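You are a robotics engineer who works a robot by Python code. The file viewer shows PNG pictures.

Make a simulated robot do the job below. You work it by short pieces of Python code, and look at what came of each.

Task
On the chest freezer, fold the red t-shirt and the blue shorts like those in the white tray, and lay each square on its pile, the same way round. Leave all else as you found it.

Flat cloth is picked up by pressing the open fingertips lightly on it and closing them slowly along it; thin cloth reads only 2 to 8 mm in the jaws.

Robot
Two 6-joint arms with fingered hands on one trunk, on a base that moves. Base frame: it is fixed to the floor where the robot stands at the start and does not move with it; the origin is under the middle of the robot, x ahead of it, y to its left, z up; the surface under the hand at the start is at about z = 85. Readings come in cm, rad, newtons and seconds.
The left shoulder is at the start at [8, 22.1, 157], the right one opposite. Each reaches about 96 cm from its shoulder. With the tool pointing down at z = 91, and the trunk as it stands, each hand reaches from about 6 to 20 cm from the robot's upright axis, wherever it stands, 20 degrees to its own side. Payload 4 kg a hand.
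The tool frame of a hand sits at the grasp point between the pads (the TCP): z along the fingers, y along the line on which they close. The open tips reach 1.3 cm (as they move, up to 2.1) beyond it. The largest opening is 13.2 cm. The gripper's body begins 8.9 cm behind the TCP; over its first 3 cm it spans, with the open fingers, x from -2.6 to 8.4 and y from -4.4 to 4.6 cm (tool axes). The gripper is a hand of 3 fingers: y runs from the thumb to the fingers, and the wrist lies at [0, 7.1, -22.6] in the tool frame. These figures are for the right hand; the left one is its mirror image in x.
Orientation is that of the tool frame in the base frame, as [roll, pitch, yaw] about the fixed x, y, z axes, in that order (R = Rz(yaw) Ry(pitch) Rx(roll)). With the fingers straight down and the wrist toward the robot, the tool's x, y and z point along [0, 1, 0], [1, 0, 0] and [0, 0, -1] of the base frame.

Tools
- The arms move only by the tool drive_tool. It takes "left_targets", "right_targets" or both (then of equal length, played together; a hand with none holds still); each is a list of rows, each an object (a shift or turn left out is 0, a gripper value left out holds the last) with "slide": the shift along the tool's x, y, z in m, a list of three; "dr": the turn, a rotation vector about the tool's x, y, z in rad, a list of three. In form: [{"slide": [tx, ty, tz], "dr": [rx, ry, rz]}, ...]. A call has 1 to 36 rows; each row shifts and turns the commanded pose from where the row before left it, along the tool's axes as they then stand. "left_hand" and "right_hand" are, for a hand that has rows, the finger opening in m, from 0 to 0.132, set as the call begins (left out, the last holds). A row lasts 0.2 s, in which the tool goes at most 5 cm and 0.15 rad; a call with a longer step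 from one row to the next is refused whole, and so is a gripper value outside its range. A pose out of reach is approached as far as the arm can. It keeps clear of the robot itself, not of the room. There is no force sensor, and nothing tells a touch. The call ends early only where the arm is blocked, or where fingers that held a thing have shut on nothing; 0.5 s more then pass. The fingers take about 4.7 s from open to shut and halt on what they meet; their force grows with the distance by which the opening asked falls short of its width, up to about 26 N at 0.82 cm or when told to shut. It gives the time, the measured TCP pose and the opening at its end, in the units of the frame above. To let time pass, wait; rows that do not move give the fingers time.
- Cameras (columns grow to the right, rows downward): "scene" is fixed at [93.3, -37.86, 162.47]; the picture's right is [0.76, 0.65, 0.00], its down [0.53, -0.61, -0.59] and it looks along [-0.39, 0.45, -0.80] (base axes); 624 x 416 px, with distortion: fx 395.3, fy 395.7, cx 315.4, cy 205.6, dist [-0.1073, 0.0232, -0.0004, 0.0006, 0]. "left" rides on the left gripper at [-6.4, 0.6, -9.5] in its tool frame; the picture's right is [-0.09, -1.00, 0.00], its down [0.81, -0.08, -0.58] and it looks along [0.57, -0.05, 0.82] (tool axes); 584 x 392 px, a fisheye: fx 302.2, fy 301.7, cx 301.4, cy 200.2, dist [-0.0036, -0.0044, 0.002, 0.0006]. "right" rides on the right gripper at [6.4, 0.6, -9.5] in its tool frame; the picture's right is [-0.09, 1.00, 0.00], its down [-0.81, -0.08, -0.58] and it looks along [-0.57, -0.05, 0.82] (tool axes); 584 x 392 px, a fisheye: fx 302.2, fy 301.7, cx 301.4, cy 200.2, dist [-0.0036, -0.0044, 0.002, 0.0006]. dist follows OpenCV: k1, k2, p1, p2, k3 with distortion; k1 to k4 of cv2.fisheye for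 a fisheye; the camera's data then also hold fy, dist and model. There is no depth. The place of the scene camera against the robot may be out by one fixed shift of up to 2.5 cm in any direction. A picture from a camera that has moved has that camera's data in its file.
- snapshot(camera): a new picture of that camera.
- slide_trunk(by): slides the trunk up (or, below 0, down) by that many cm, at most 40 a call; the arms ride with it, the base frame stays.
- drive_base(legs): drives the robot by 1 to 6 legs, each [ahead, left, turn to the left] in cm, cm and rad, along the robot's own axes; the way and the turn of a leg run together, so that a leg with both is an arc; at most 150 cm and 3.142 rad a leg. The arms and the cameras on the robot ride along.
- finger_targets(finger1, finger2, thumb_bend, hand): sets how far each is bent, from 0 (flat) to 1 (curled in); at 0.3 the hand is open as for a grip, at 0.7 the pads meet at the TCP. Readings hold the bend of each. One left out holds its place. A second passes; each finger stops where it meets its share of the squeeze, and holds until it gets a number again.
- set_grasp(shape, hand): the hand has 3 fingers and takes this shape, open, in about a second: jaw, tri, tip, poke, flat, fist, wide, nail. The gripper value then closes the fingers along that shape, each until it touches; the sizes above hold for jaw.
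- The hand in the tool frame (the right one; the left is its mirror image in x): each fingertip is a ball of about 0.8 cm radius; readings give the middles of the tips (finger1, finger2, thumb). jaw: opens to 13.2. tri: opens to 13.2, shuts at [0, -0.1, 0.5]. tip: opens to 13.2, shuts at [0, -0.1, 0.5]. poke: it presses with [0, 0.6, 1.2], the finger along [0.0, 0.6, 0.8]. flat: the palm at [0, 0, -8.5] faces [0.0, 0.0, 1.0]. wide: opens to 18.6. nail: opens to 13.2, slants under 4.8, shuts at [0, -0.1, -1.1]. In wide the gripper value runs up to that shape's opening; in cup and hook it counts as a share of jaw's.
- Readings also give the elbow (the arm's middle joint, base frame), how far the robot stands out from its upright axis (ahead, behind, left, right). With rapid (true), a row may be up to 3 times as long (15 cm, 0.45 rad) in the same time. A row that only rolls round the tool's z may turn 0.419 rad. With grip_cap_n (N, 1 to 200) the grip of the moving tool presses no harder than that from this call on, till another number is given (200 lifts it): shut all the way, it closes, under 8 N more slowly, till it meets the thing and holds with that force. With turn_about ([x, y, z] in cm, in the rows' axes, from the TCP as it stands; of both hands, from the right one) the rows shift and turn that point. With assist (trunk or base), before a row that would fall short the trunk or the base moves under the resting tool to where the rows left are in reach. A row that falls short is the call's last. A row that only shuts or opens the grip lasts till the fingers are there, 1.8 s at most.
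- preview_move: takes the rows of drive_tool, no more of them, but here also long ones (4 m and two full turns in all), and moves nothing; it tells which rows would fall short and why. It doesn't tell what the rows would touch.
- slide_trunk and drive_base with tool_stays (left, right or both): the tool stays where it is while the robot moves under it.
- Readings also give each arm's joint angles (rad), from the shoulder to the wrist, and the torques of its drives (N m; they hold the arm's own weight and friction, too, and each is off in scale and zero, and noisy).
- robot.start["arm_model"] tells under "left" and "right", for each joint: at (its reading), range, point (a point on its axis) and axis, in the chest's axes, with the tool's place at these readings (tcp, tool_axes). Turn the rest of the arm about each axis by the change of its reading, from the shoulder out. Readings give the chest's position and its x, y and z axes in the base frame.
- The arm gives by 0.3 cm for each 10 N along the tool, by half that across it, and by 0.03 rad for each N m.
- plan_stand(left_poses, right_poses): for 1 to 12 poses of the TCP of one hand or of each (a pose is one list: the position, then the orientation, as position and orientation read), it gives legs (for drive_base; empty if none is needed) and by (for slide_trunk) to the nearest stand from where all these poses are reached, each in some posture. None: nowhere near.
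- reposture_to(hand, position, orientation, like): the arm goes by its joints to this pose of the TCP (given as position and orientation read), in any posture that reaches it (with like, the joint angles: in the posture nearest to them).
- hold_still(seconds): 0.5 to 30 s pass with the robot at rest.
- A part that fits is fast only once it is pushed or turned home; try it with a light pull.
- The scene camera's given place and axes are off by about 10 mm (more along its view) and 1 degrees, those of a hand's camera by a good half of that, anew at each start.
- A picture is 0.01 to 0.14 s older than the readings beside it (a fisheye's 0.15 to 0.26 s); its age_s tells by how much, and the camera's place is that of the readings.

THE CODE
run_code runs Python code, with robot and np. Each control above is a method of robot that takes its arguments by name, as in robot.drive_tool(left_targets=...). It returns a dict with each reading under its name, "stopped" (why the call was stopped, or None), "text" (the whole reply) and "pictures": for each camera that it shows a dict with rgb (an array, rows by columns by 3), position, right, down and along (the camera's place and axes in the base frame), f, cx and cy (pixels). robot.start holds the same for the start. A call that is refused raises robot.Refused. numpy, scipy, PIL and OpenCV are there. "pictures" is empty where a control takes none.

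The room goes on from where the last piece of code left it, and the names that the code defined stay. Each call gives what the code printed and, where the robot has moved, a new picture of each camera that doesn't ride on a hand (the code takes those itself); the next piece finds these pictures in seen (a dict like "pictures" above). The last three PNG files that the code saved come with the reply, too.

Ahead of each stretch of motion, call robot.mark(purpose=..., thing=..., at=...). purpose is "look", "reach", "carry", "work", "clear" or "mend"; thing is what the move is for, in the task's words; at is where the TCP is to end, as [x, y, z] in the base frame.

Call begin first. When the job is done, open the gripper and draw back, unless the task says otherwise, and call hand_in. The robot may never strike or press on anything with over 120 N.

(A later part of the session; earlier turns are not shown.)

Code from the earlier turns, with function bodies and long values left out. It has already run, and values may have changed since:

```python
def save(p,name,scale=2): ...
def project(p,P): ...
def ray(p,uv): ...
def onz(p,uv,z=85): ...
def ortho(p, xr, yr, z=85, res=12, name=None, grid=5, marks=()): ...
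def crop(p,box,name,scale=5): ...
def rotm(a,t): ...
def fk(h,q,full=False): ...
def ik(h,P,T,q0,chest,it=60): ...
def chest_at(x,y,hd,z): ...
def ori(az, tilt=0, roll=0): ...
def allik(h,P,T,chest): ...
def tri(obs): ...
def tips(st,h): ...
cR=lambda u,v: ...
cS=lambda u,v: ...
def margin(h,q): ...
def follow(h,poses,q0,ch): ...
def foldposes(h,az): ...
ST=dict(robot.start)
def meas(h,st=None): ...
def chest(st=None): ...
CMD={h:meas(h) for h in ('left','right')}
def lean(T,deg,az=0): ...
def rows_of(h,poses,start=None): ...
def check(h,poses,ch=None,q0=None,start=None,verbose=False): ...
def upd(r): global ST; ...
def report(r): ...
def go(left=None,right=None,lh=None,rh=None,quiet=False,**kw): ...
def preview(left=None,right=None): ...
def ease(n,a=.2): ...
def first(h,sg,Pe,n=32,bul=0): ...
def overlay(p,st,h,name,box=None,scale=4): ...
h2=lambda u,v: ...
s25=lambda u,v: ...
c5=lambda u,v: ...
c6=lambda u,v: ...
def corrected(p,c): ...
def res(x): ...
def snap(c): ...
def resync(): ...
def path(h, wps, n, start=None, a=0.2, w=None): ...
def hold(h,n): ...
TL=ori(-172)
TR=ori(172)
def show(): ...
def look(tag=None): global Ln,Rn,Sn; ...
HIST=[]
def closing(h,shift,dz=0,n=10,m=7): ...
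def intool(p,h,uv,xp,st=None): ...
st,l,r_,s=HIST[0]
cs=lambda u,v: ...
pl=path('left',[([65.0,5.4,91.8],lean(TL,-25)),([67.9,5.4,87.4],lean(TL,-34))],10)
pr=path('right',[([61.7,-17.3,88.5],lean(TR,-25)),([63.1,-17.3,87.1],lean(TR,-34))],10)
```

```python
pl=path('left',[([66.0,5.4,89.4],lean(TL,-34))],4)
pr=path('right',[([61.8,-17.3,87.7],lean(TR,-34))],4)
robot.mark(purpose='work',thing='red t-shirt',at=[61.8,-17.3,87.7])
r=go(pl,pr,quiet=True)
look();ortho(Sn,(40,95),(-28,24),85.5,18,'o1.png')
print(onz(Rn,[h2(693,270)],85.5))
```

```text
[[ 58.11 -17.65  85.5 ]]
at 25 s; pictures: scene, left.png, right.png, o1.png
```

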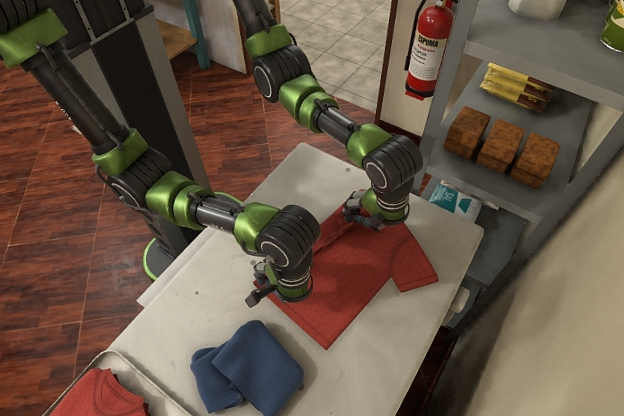

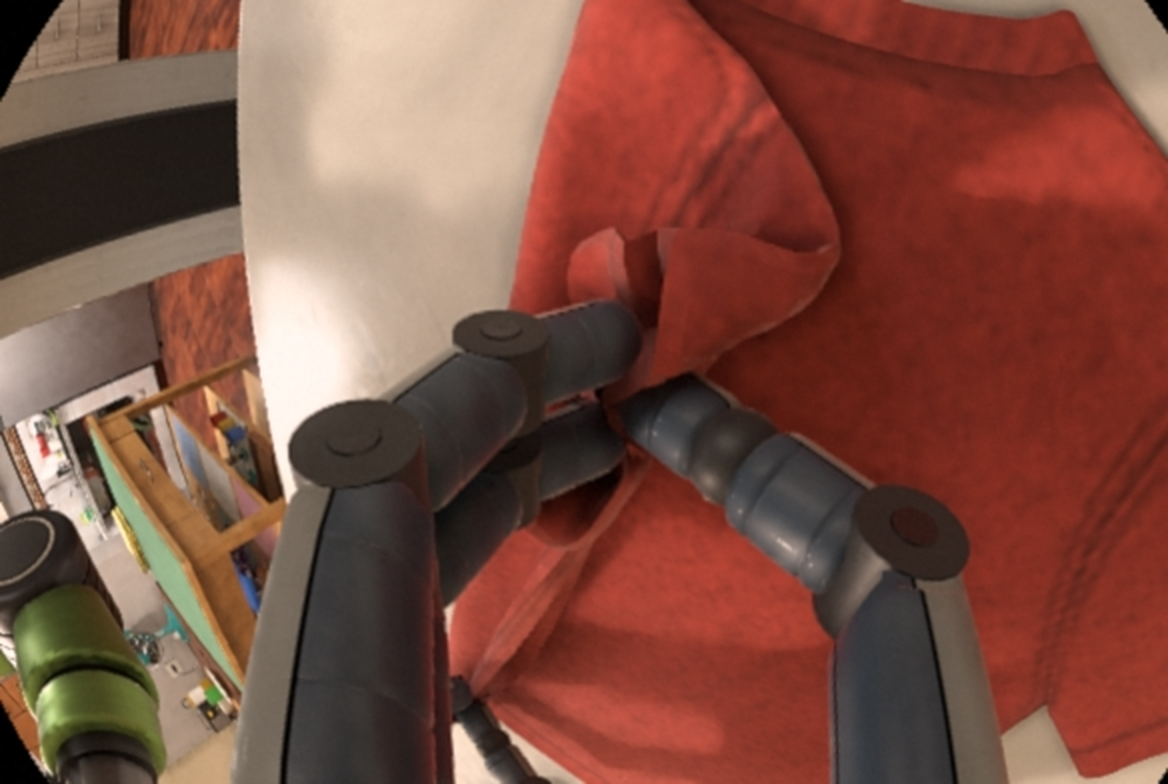

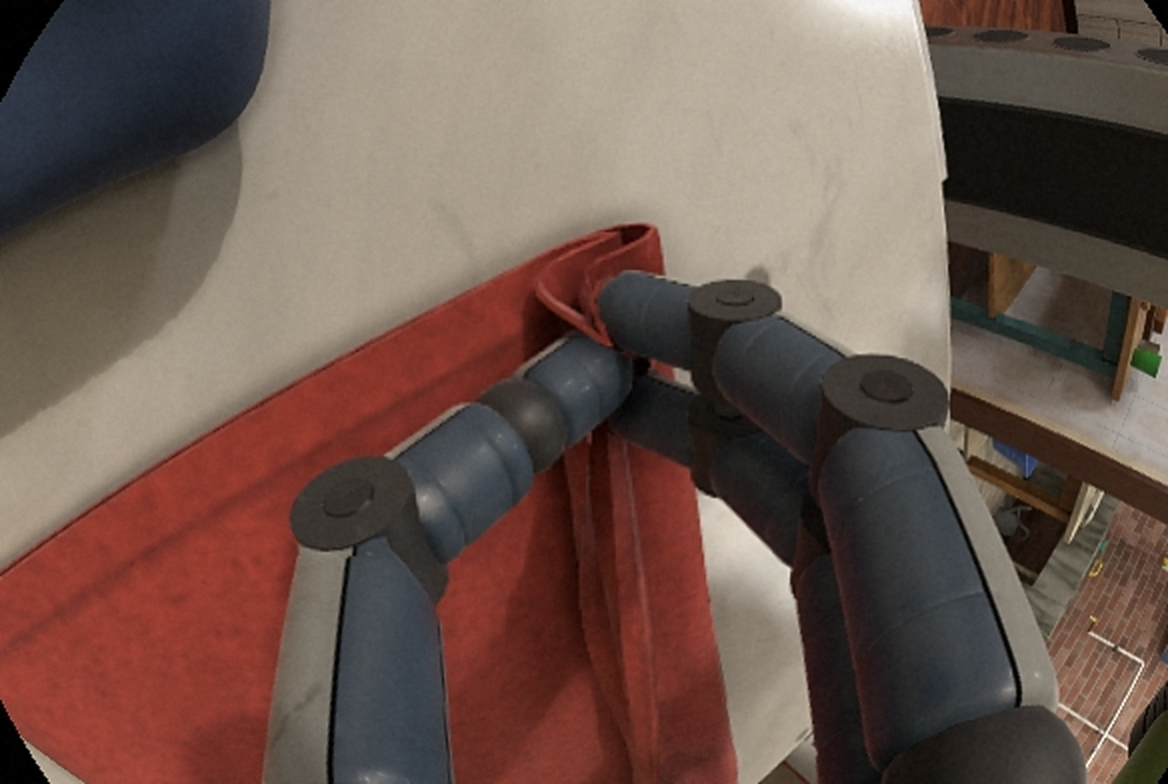

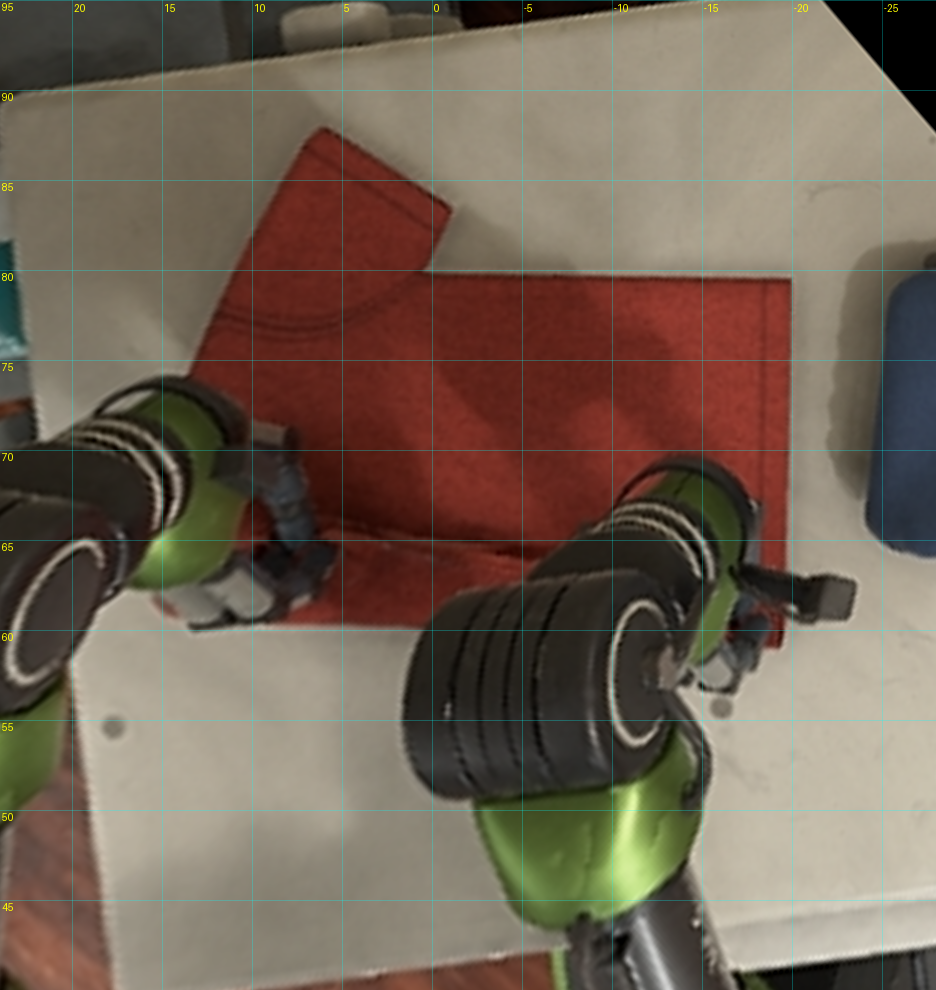

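```python
Pl,Tl=CMD['left'];Pr,Tr=CMD['right']
pl=[(Pl+np.array([1.6,0,-.4])*s,Tl) for s in ease(8)]
pr=[(Pr+np.array([1.3,0,.1])*s,Tr) for s in ease(8)]
robot.mark(purpose='clear',thing='red t-shirt',at=list(pr[-1][0]))
r=go(pl,pr,3.5,3.0);show()
look()
```

```text
t 27.6 stopped None
  left [67.63  5.39 88.95] err [ 0.03 -0.01 -0.05] rot 0.005 open 3.67
  right [ 63.01 -17.36  87.79] err [-0.09 -0.06 -0.01] rot 0.005 open 3.02
left [[-1.17, 2.64, 0.54], [1.26, 2.49, 0.46], [0.05, -2.66, 0.42]] [0.59, 0.6, 0.59] [0.53, 19.06, -0.82, 8.76, -0.13, -0.07, -0.1] tipz [90.05 89.85 87.13]
right [[1.15, 2.34, 0.49], [-1.22, 2.31, 0.56], [0.04, -2.37, 0.41]] [0.61, 0.61, 0.61] [0.8, 11.3, -1.02, 5.56, -0.24, 0.59, 0.21] tipz [88.78 88.52 86.13]
at 28 s; pictures: scene, left.png, right.png
```

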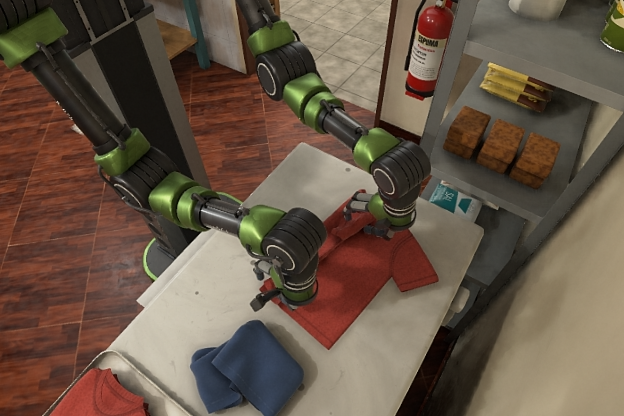

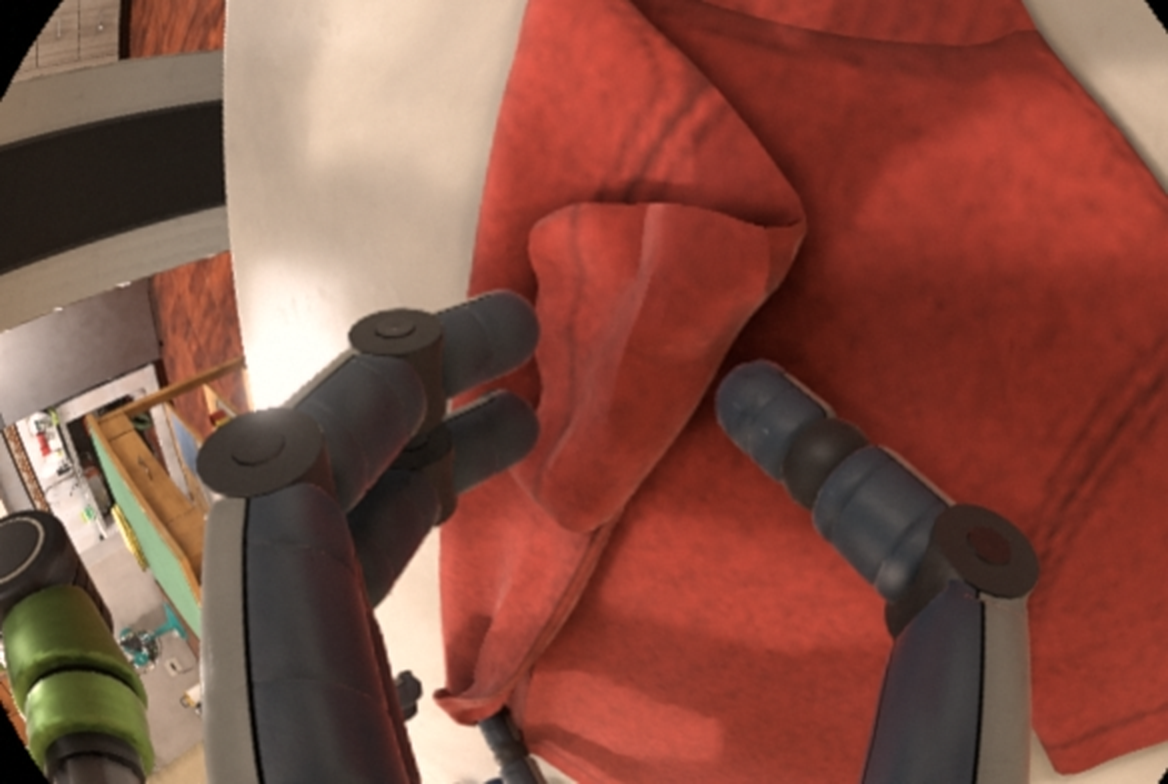

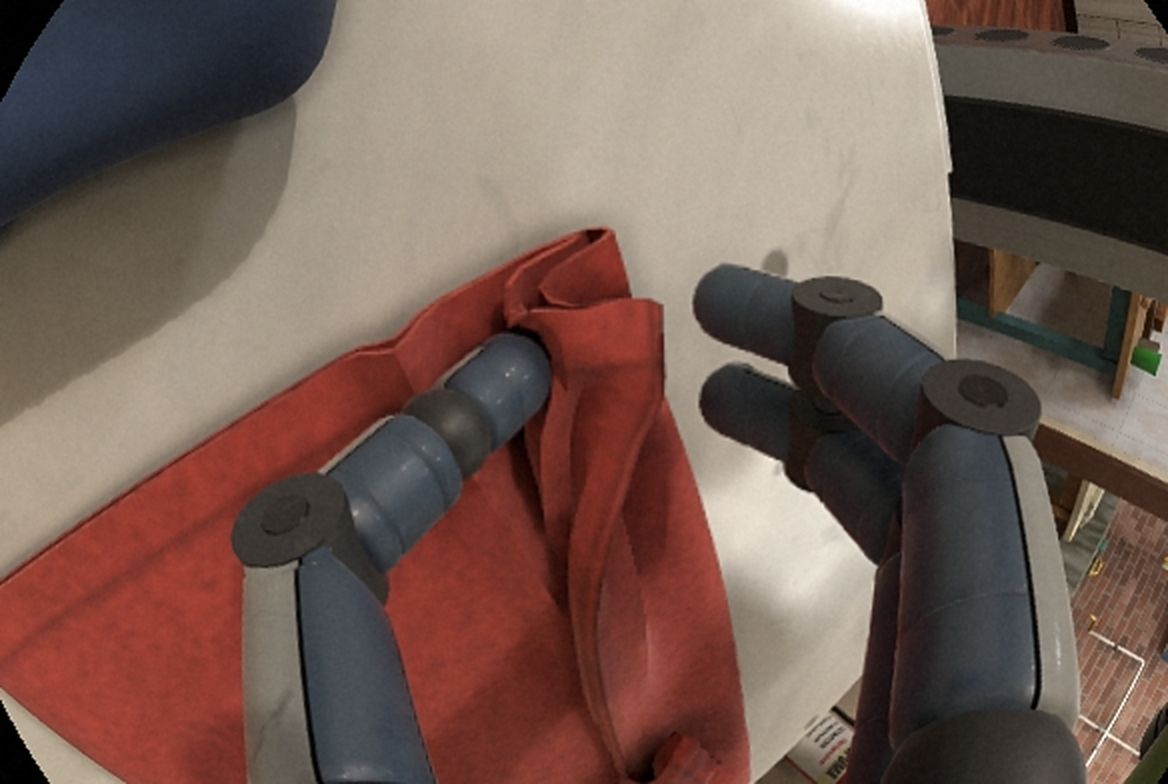

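```python
print(tri([(Rn,h2(661,303)),(Ln,h2(436,696))]))
print(tips(ST,'right'),tips(ST,'left'))
for z in (86,86.5,87,87.5): print(z,onz(Rn,[h2(661,303),h2(664,395),h2(510,322),h2(600,600),h2(612,230),h2(715,560)],z)[:,:2].ravel())
crop(Ln,(190,270,330,392),'c1.png',8);crop(Sn,(230,170,400,340),'c2.png',7);crop(Rn,(160,90,400,392),'c3.png',4)
```

```text
(array([ 61.52, -18.06,  87.08]), [3.0, 1.2])
[[ 60.69 -18.17  88.78]
 [ 60.95 -15.83  88.52]
 [ 64.71 -17.73  86.13]] [[65.03  6.19 90.05]
 [65.46  3.81 89.85]
 [69.59  5.7  87.13]]
86 [ 60.65 -17.38  61.17 -14.98  64.32 -18.73  64.83  -9.79  61.44 -19.58  60.66  -7.83]
86.5 [ 60.98 -17.67  61.48 -15.38  64.48 -18.96  64.97 -10.43  61.74 -19.76  61.    -8.56]
87 [ 61.31 -17.96  61.79 -15.78  64.64 -19.19  65.11 -11.07  62.04 -19.95  61.33  -9.29]
87.5 [ 61.65 -18.25  62.1  -16.18  64.81 -19.41  65.25 -11.71  62.33 -20.14  61.66 -10.02]
at 28 s; pictures: c1.png, c2.png, c3.png
```

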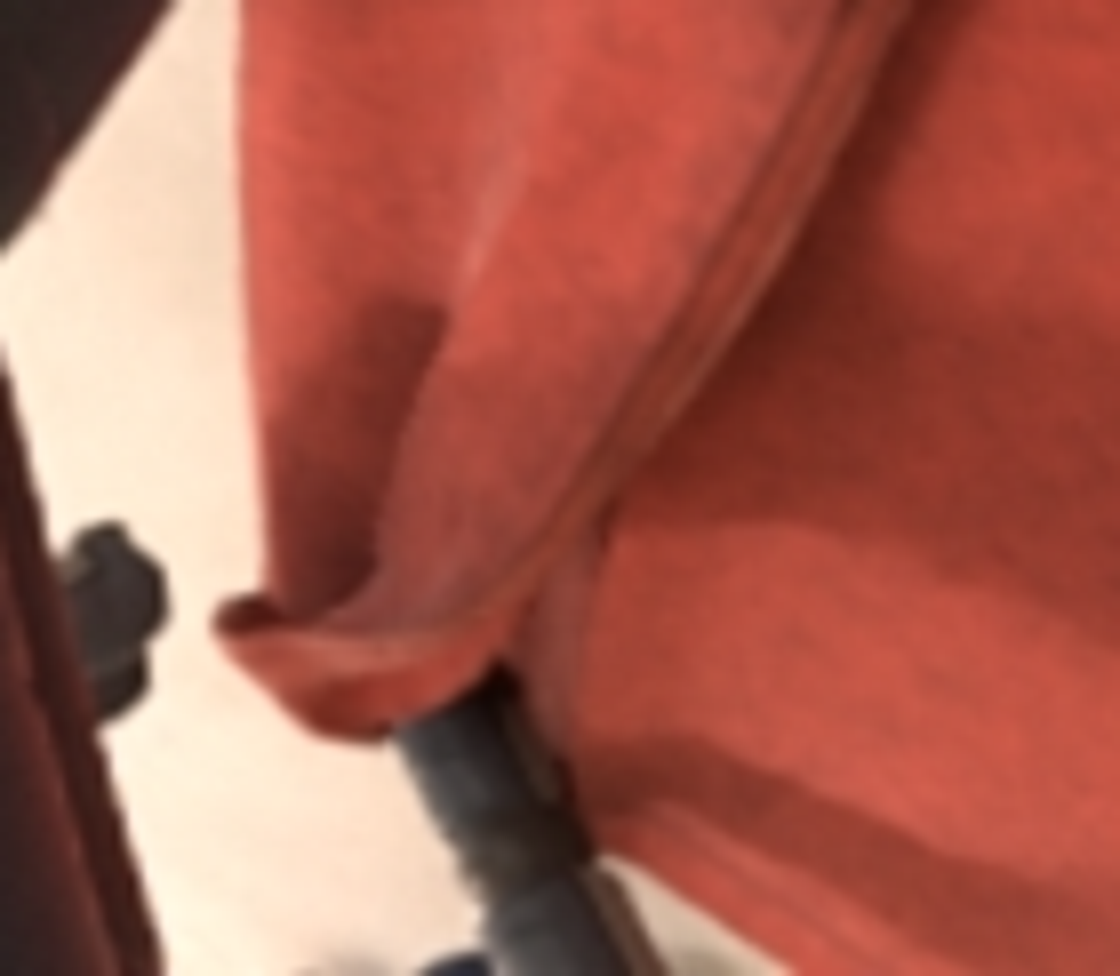

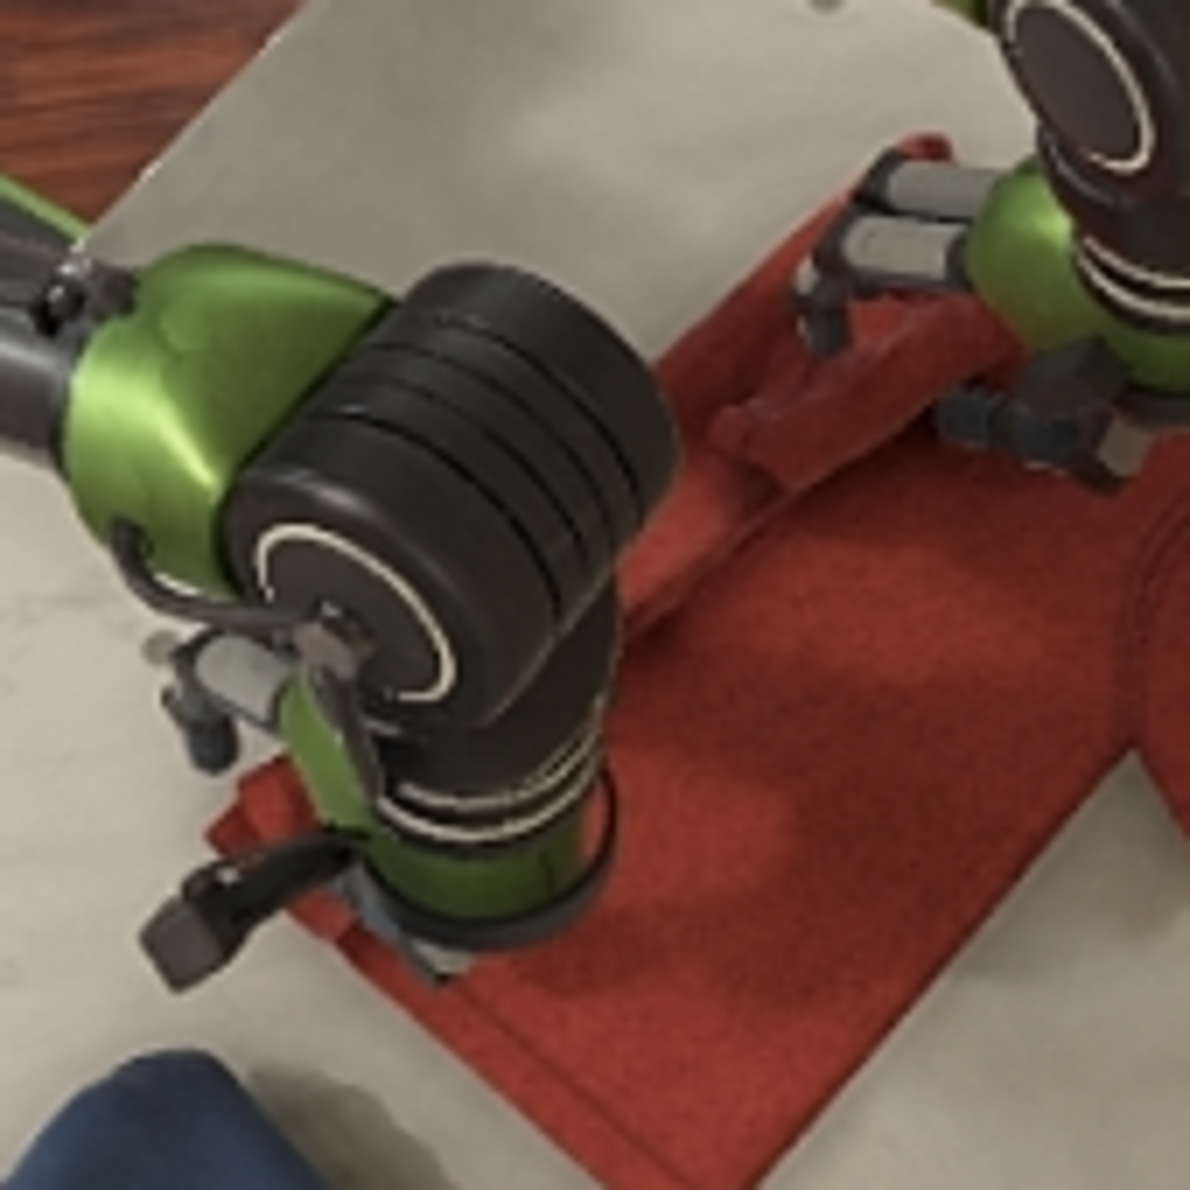

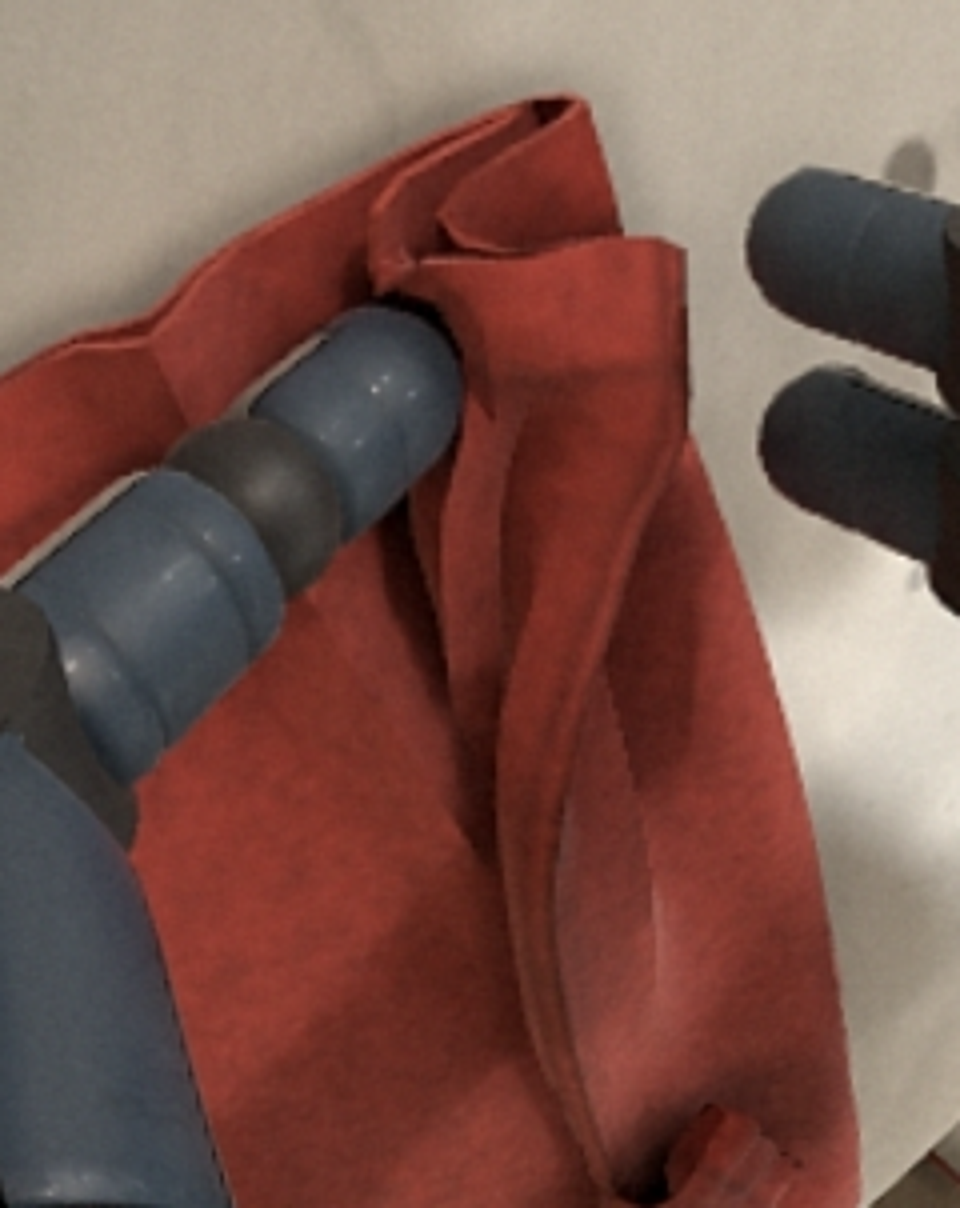

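```python
TR2=ori(174)
pr=path('right',[([63.2,-17.3,89.0],lean(TR,-28)),([61.8,-17.0,88.9],lean(TR2,5)),([61.8,-16.9,87.85],lean(TR2,15)),([69.0,-16.9,87.85],lean(TR2,15)),([73.0,-17.2,90.0],lean(TR2,10)),([77.5,-17.6,92.5],TR2)],30,a=.08,w=[2.5,6,3,9,3,3.5])
pl=path('left',[([68.8,5.4,91.5],lean(TL,-30)),([76,5,94],lean(TL,-12)),([82.5,4.6,93],TL)],30,a=.2)
check('left',pl);check('right',pr)
robot.mark(purpose='work',thing='red t-shirt',at=[77.5,-17.6,92.5])
r=go(pl,pr,3.5,2.4);show();look()
ortho(Sn,(40,95),(-28,24),85.5,18,'o1.png')
```

```text
left n 30 maxerr 0.000 margin 0.18 j7 row6 step 0.8cm 0.029rad dq 0.03 qend [-0.36  0.75  0.    1.   -0.26 -1.1  -2.73]
right n 30 maxerr 0.000 margin 0.13 j7 row29 step 1.6cm 0.094rad dq 0.10 qend [-0.05  0.4   0.    1.57 -0.19 -1.31 -2.87]
t 34.4 stopped None
  left [82.53  4.5  92.96] err [ 0.03 -0.1  -0.04] rot 0.007 open 3.67
  right [ 77.48 -17.68  92.32] err [-0.02 -0.08 -0.18] rot 0.004 open 2.44
left [[-1.17, 2.64, 0.54], [1.26, 2.49, 0.46], [0.05, -2.66, 0.42]] [0.59, 0.6, 0.59] [0.75, 19.72, -0.86, 9.69, -0.14, 0.37, -0.14] tipz [92.44 92.51 92.52]
right [[1.21, 1.93, 0.51], [-1.17, 2.01, 0.41], [0.03, -2.08, 0.44]] [0.63, 0.63, 0.62] [-0.56, 14.51, -1.51, 7.92, -0.1, 0.58, 0.12] tipz [91.82 91.92 91.87]
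at 34 s; pictures: scene, left.png, right.png, o1.png
```

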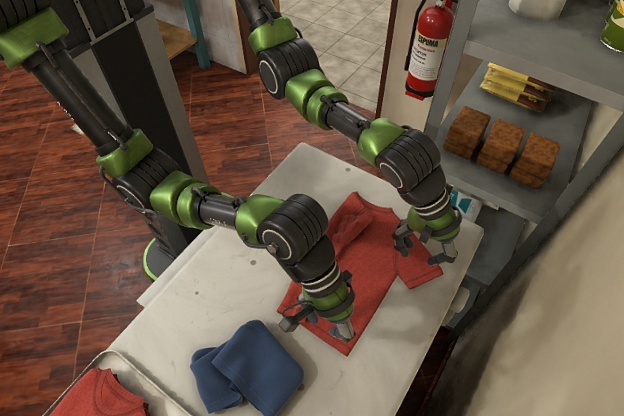

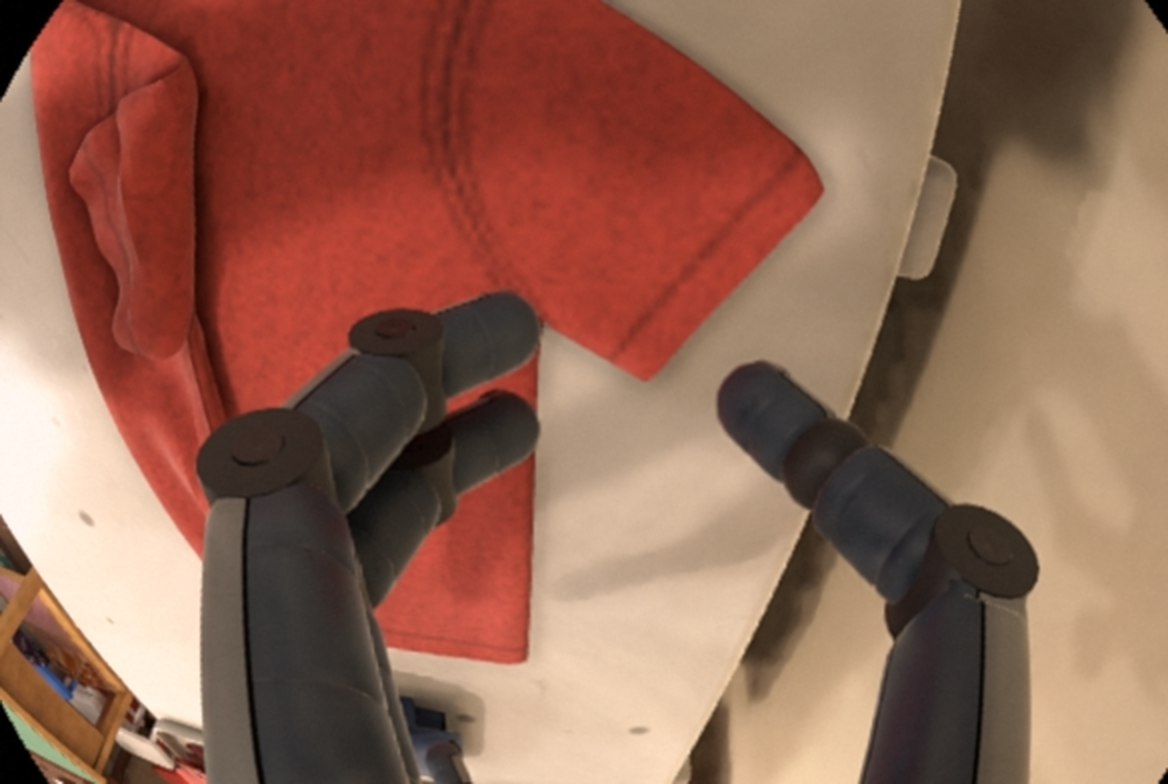

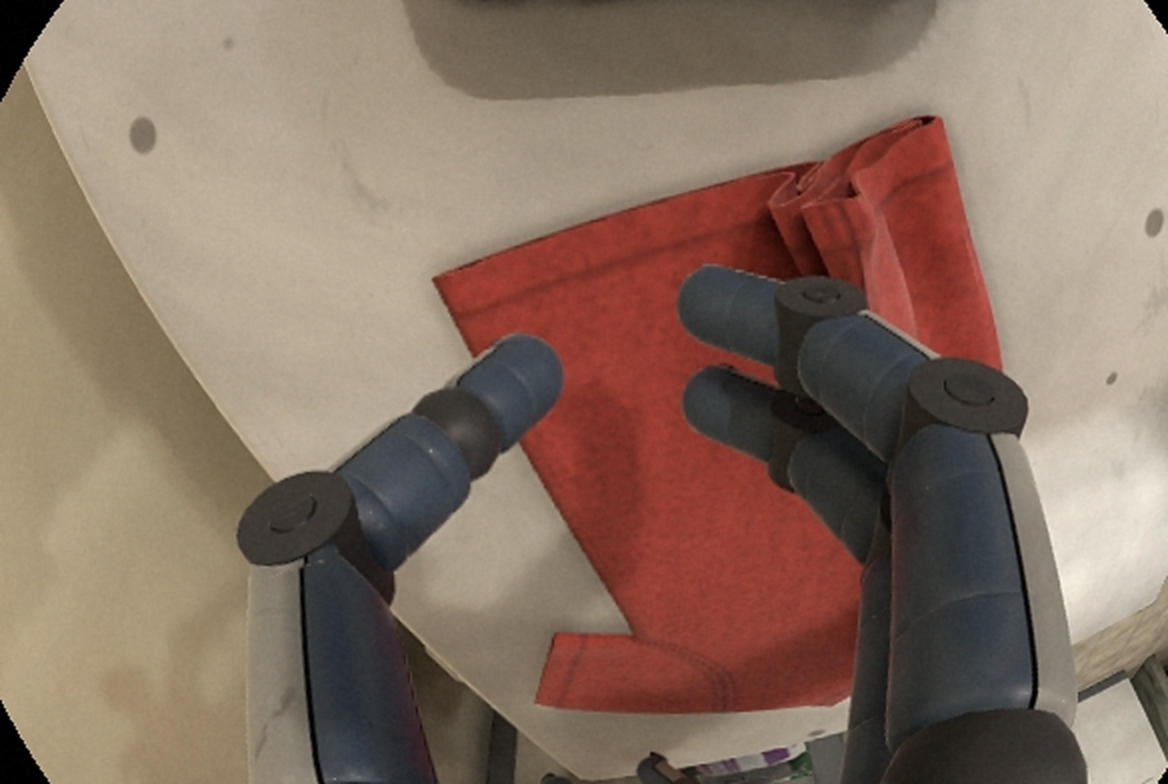

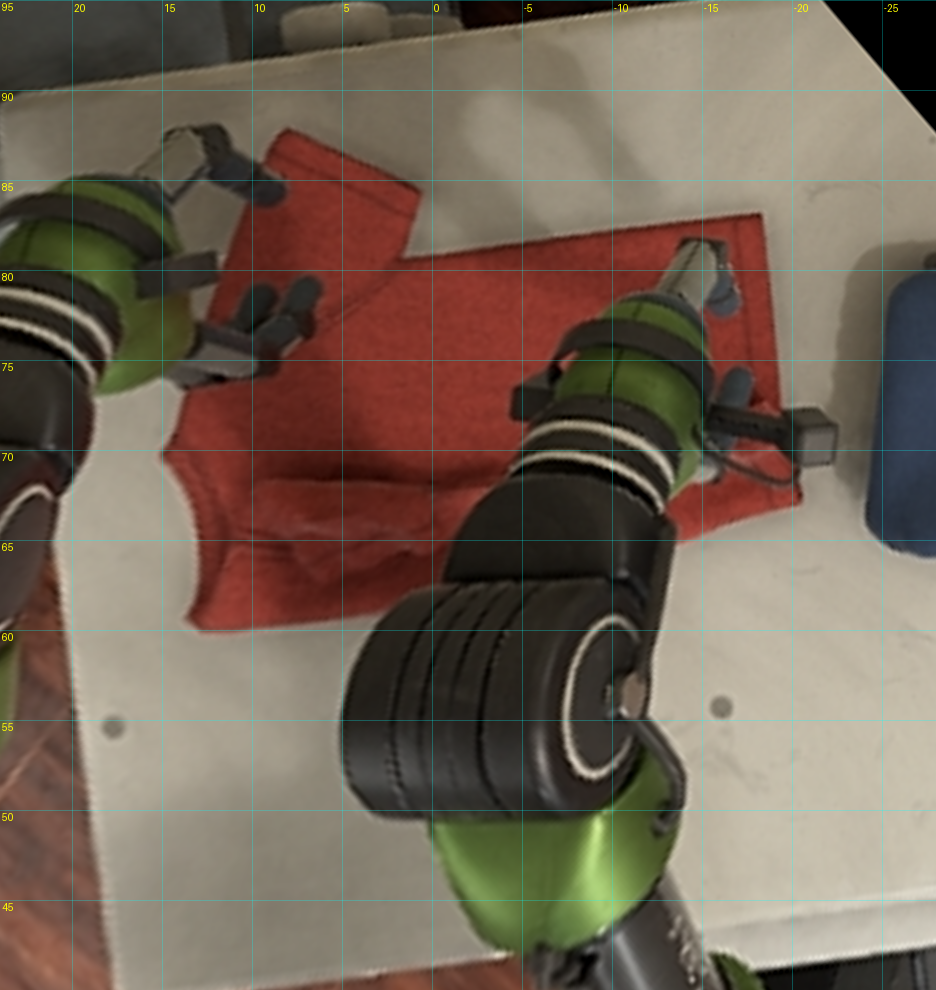

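```python
crop(Rn,(360,40,510,200),'c1.png',7);crop(Sn,(255,170,455,370),'c2.png',6)
ortho(Rn,(55,90),(-26,16),85.4,26,'o2.png')
```

```text
at 34 s; pictures: c1.png, c2.png, o2.png
```

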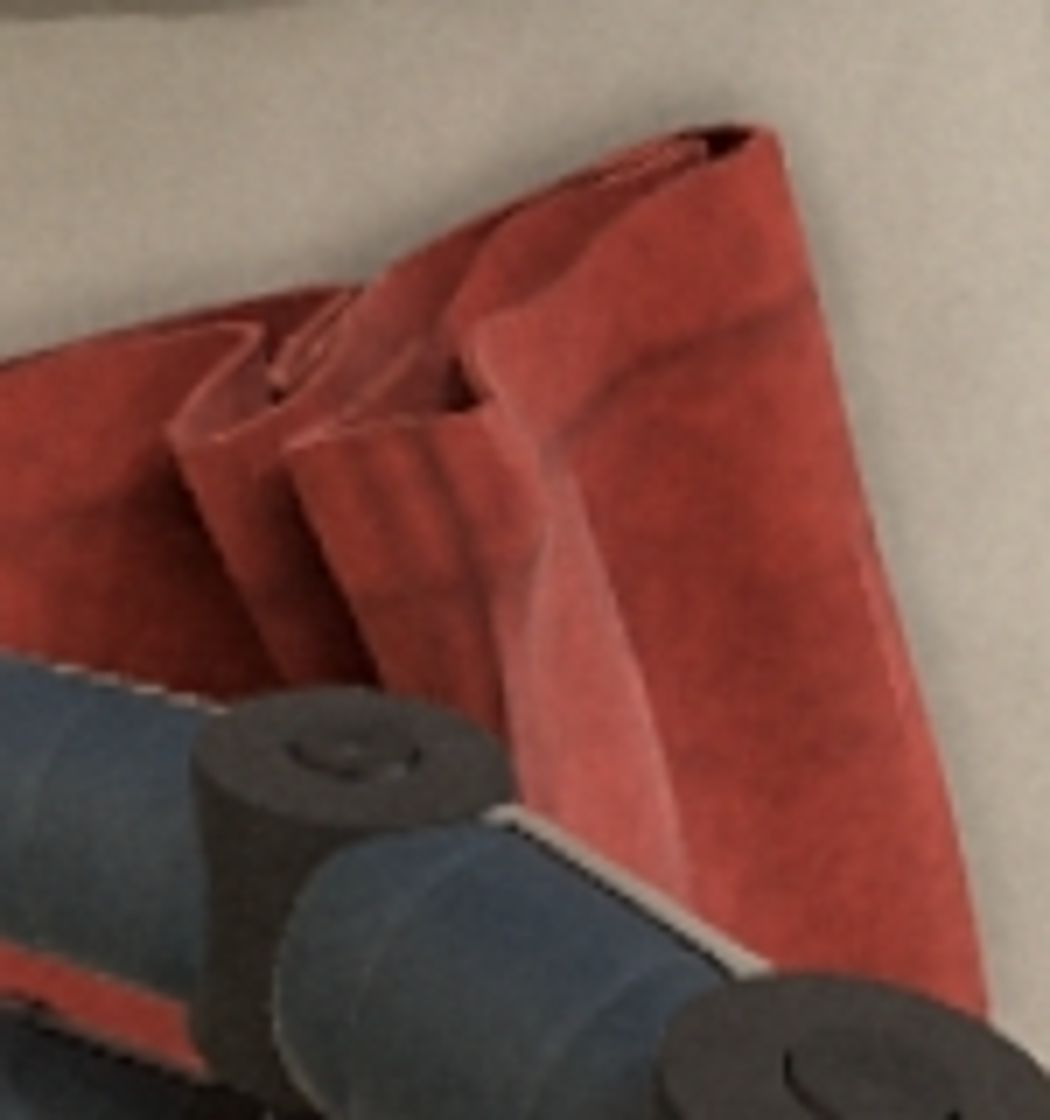

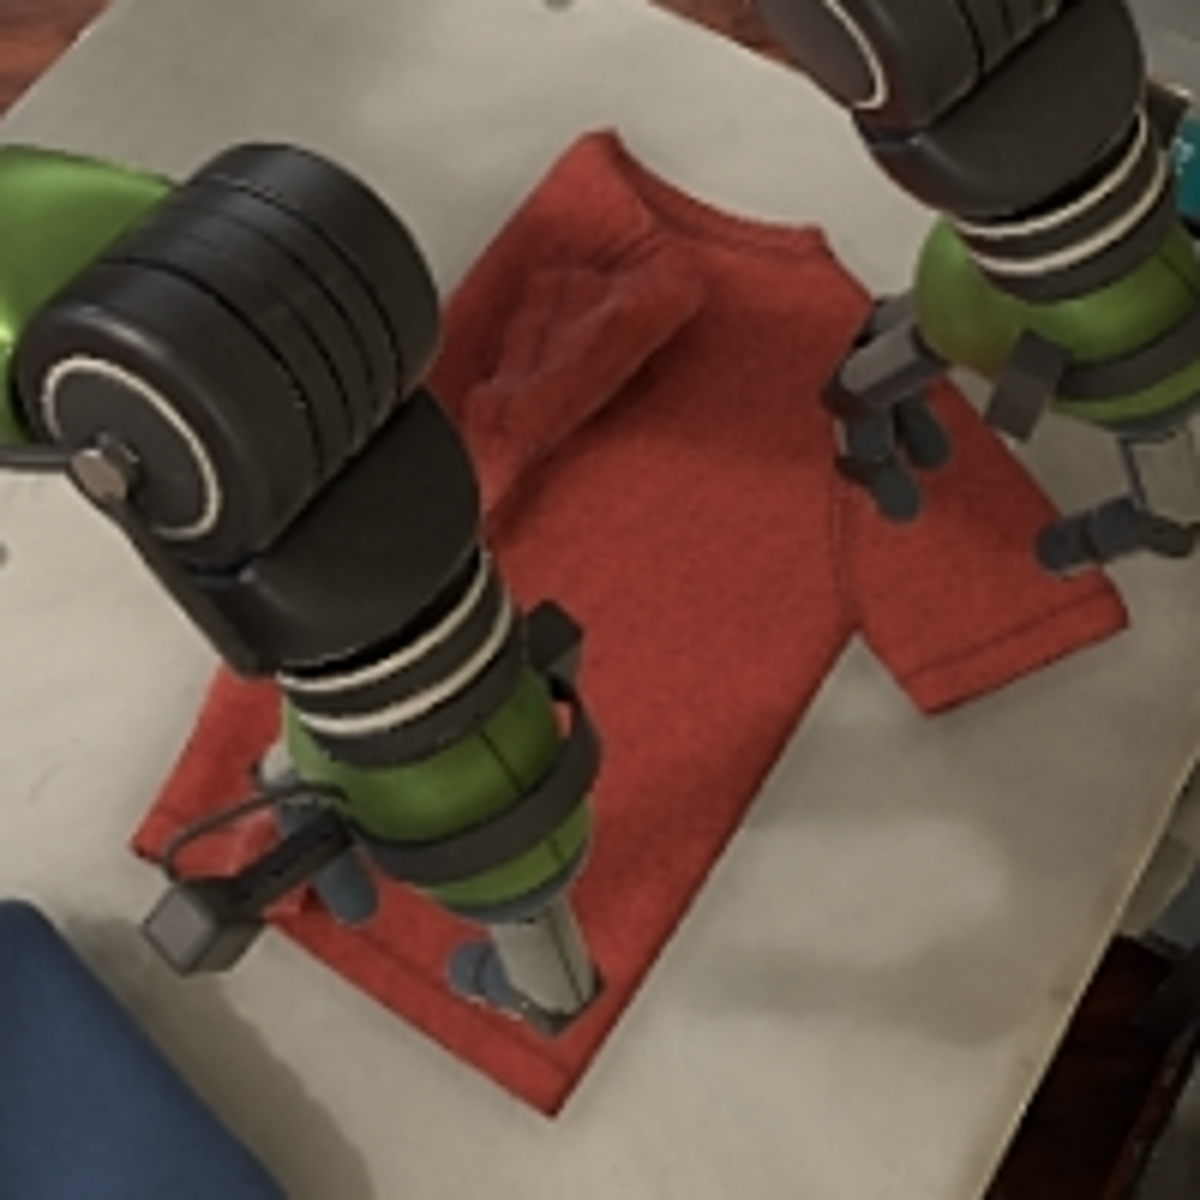

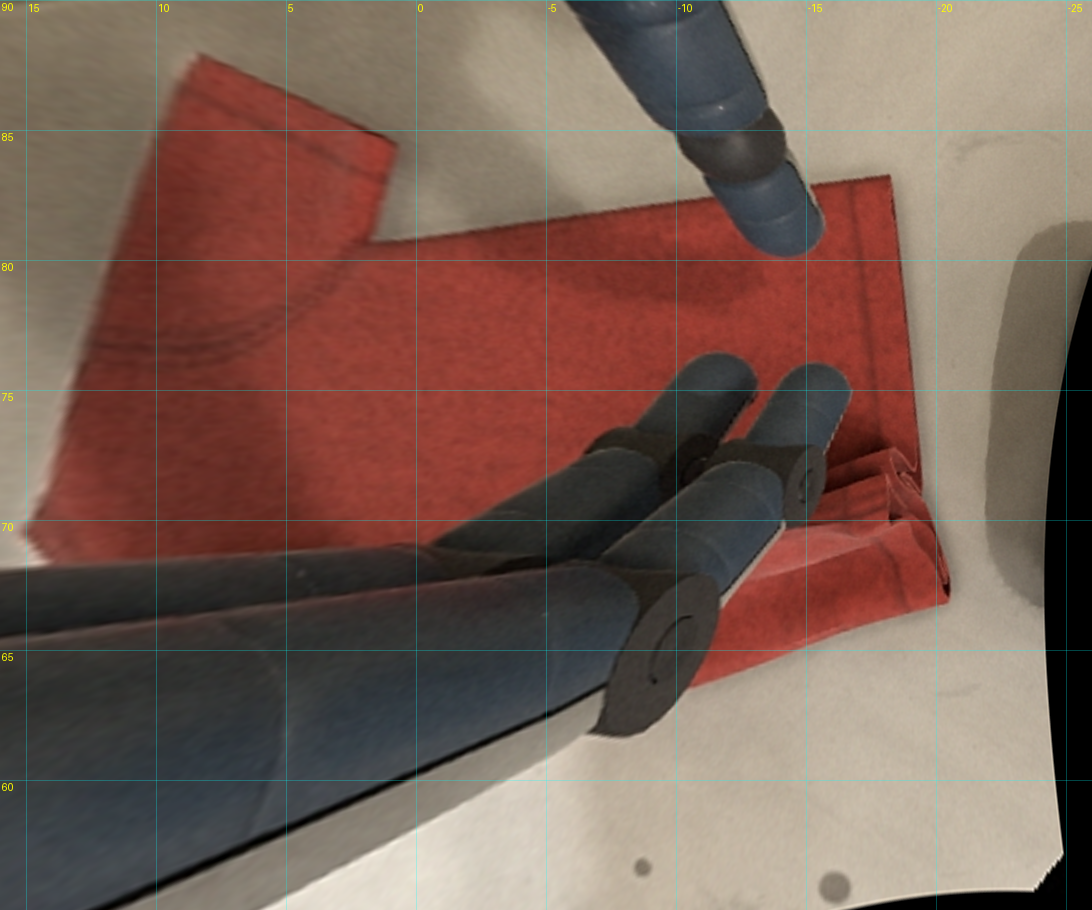

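```python
def tcp_for(tipw,T,tipt): return np.asarray(tipw,float)-T@np.asarray(tipt,float)
Tp=lean(ori(176),28); ft=[0,2.7,.48]
A=tcp_for([68.0,-17.7,86.15],Tp,ft); up=np.array([0,0,1.])
B=A+np.array([-3.97,-.5,0])
TLp=ori(-170)
pr=path('right',[(A+[.3,0,4.0],Tp),(A+up*1.5,Tp),(A,Tp)],16,w=[9,2,1.6])
pl=path('left',[([77.6,-3.5,89.5],TLp),([77.3,-4,86.45],TLp)],16,w=[3,1.3])
check('left',pl);check('right',pr);preview(pl,pr)
robot.mark(purpose='mend',thing='red t-shirt',at=list(B))
r=go(pl,pr,3.5,4.0);show()
if not r['stopped']:
    r=go(None,path('right',[(B,Tp)],9));show()
look()
```

```text
left n 16 maxerr 0.000 margin 0.27 j7 row0 step 1.5cm 0.004rad dq 0.03 qend [-0.52  0.66  0.    0.97 -0.41 -1.05 -2.48]
right n 16 maxerr 0.000 margin 0.13 j7 row0 step 1.3cm 0.054rad dq 0.07 qend [-0.12 -0.1   0.    1.9  -0.45 -0.68 -2.63]
every row is in reach
left fingertips at the last pose, as now bent (base frame): [[74.6, -3.2, 86.0], [75.1, -5.6, 86.0], [80.0, -3.5, 86.1]]
right fingertips at the last pose, as now bent (base frame): [[68.5, -19.0, 86.3], [68.7, -16.6, 86.4], [72.1, -18.1, 88.3]]
t 38.2 stopped None
  left [77.31 -3.97 86.58] err [0.01 0.03 0.13] rot 0.002 open 3.69
  right [ 70.08 -17.89  87.85] err [-0.07 -0.    0.01] rot 0.001 open 4.03
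left [[-1.17, 2.64, 0.54], [1.26, 2.49, 0.46], [0.05, -2.66, 0.42]] [0.59, 0.6, 0.59] [-0.32, 17.63, -0.83, 7.74, -0.12, 0.29, -0.03] tipz [86.04 86.12 86.16]
right [[1.24, 2.69, 0.52], [-1.2, 2.62, 0.49], [-0.04, -2.84, 0.45]] [0.59, 0.58, 0.58] [-0.12, 4.37, -1.05, 6.52, -0.13, 0.5, 0.3] tipz [86.09 86.23 88.78]
t 40.7 stopped None
  left [77.34 -3.99 86.63] err [0.04 0.01 0.18] rot 0.002 open 3.38
  right [ 66.19 -18.34  87.93] err [0.01 0.05 0.09] rot 0.002 open 4.03
left [[-1.23, 2.54, 0.56], [1.25, 2.61, 0.54], [0.04, -2.59, 0.35]] [0.59, 0.59, 0.6] [0.06, 16.94, -0.57, 7.71, -0.1, 0.09, -0.08] tipz [86.07 86.09 86.28]
right [[1.17, 2.82, 0.49], [-1.22, 2.86, 0.48], [-0.04, -2.84, 0.45]] [0.58, 0.58, 0.58] [0.88, 0.6, -2.31, 6.08, -0.09, -0.04, 0.1] tipz [86.13 86.21 88.87]
at 41 s; pictures: scene, left.png, right.png
```

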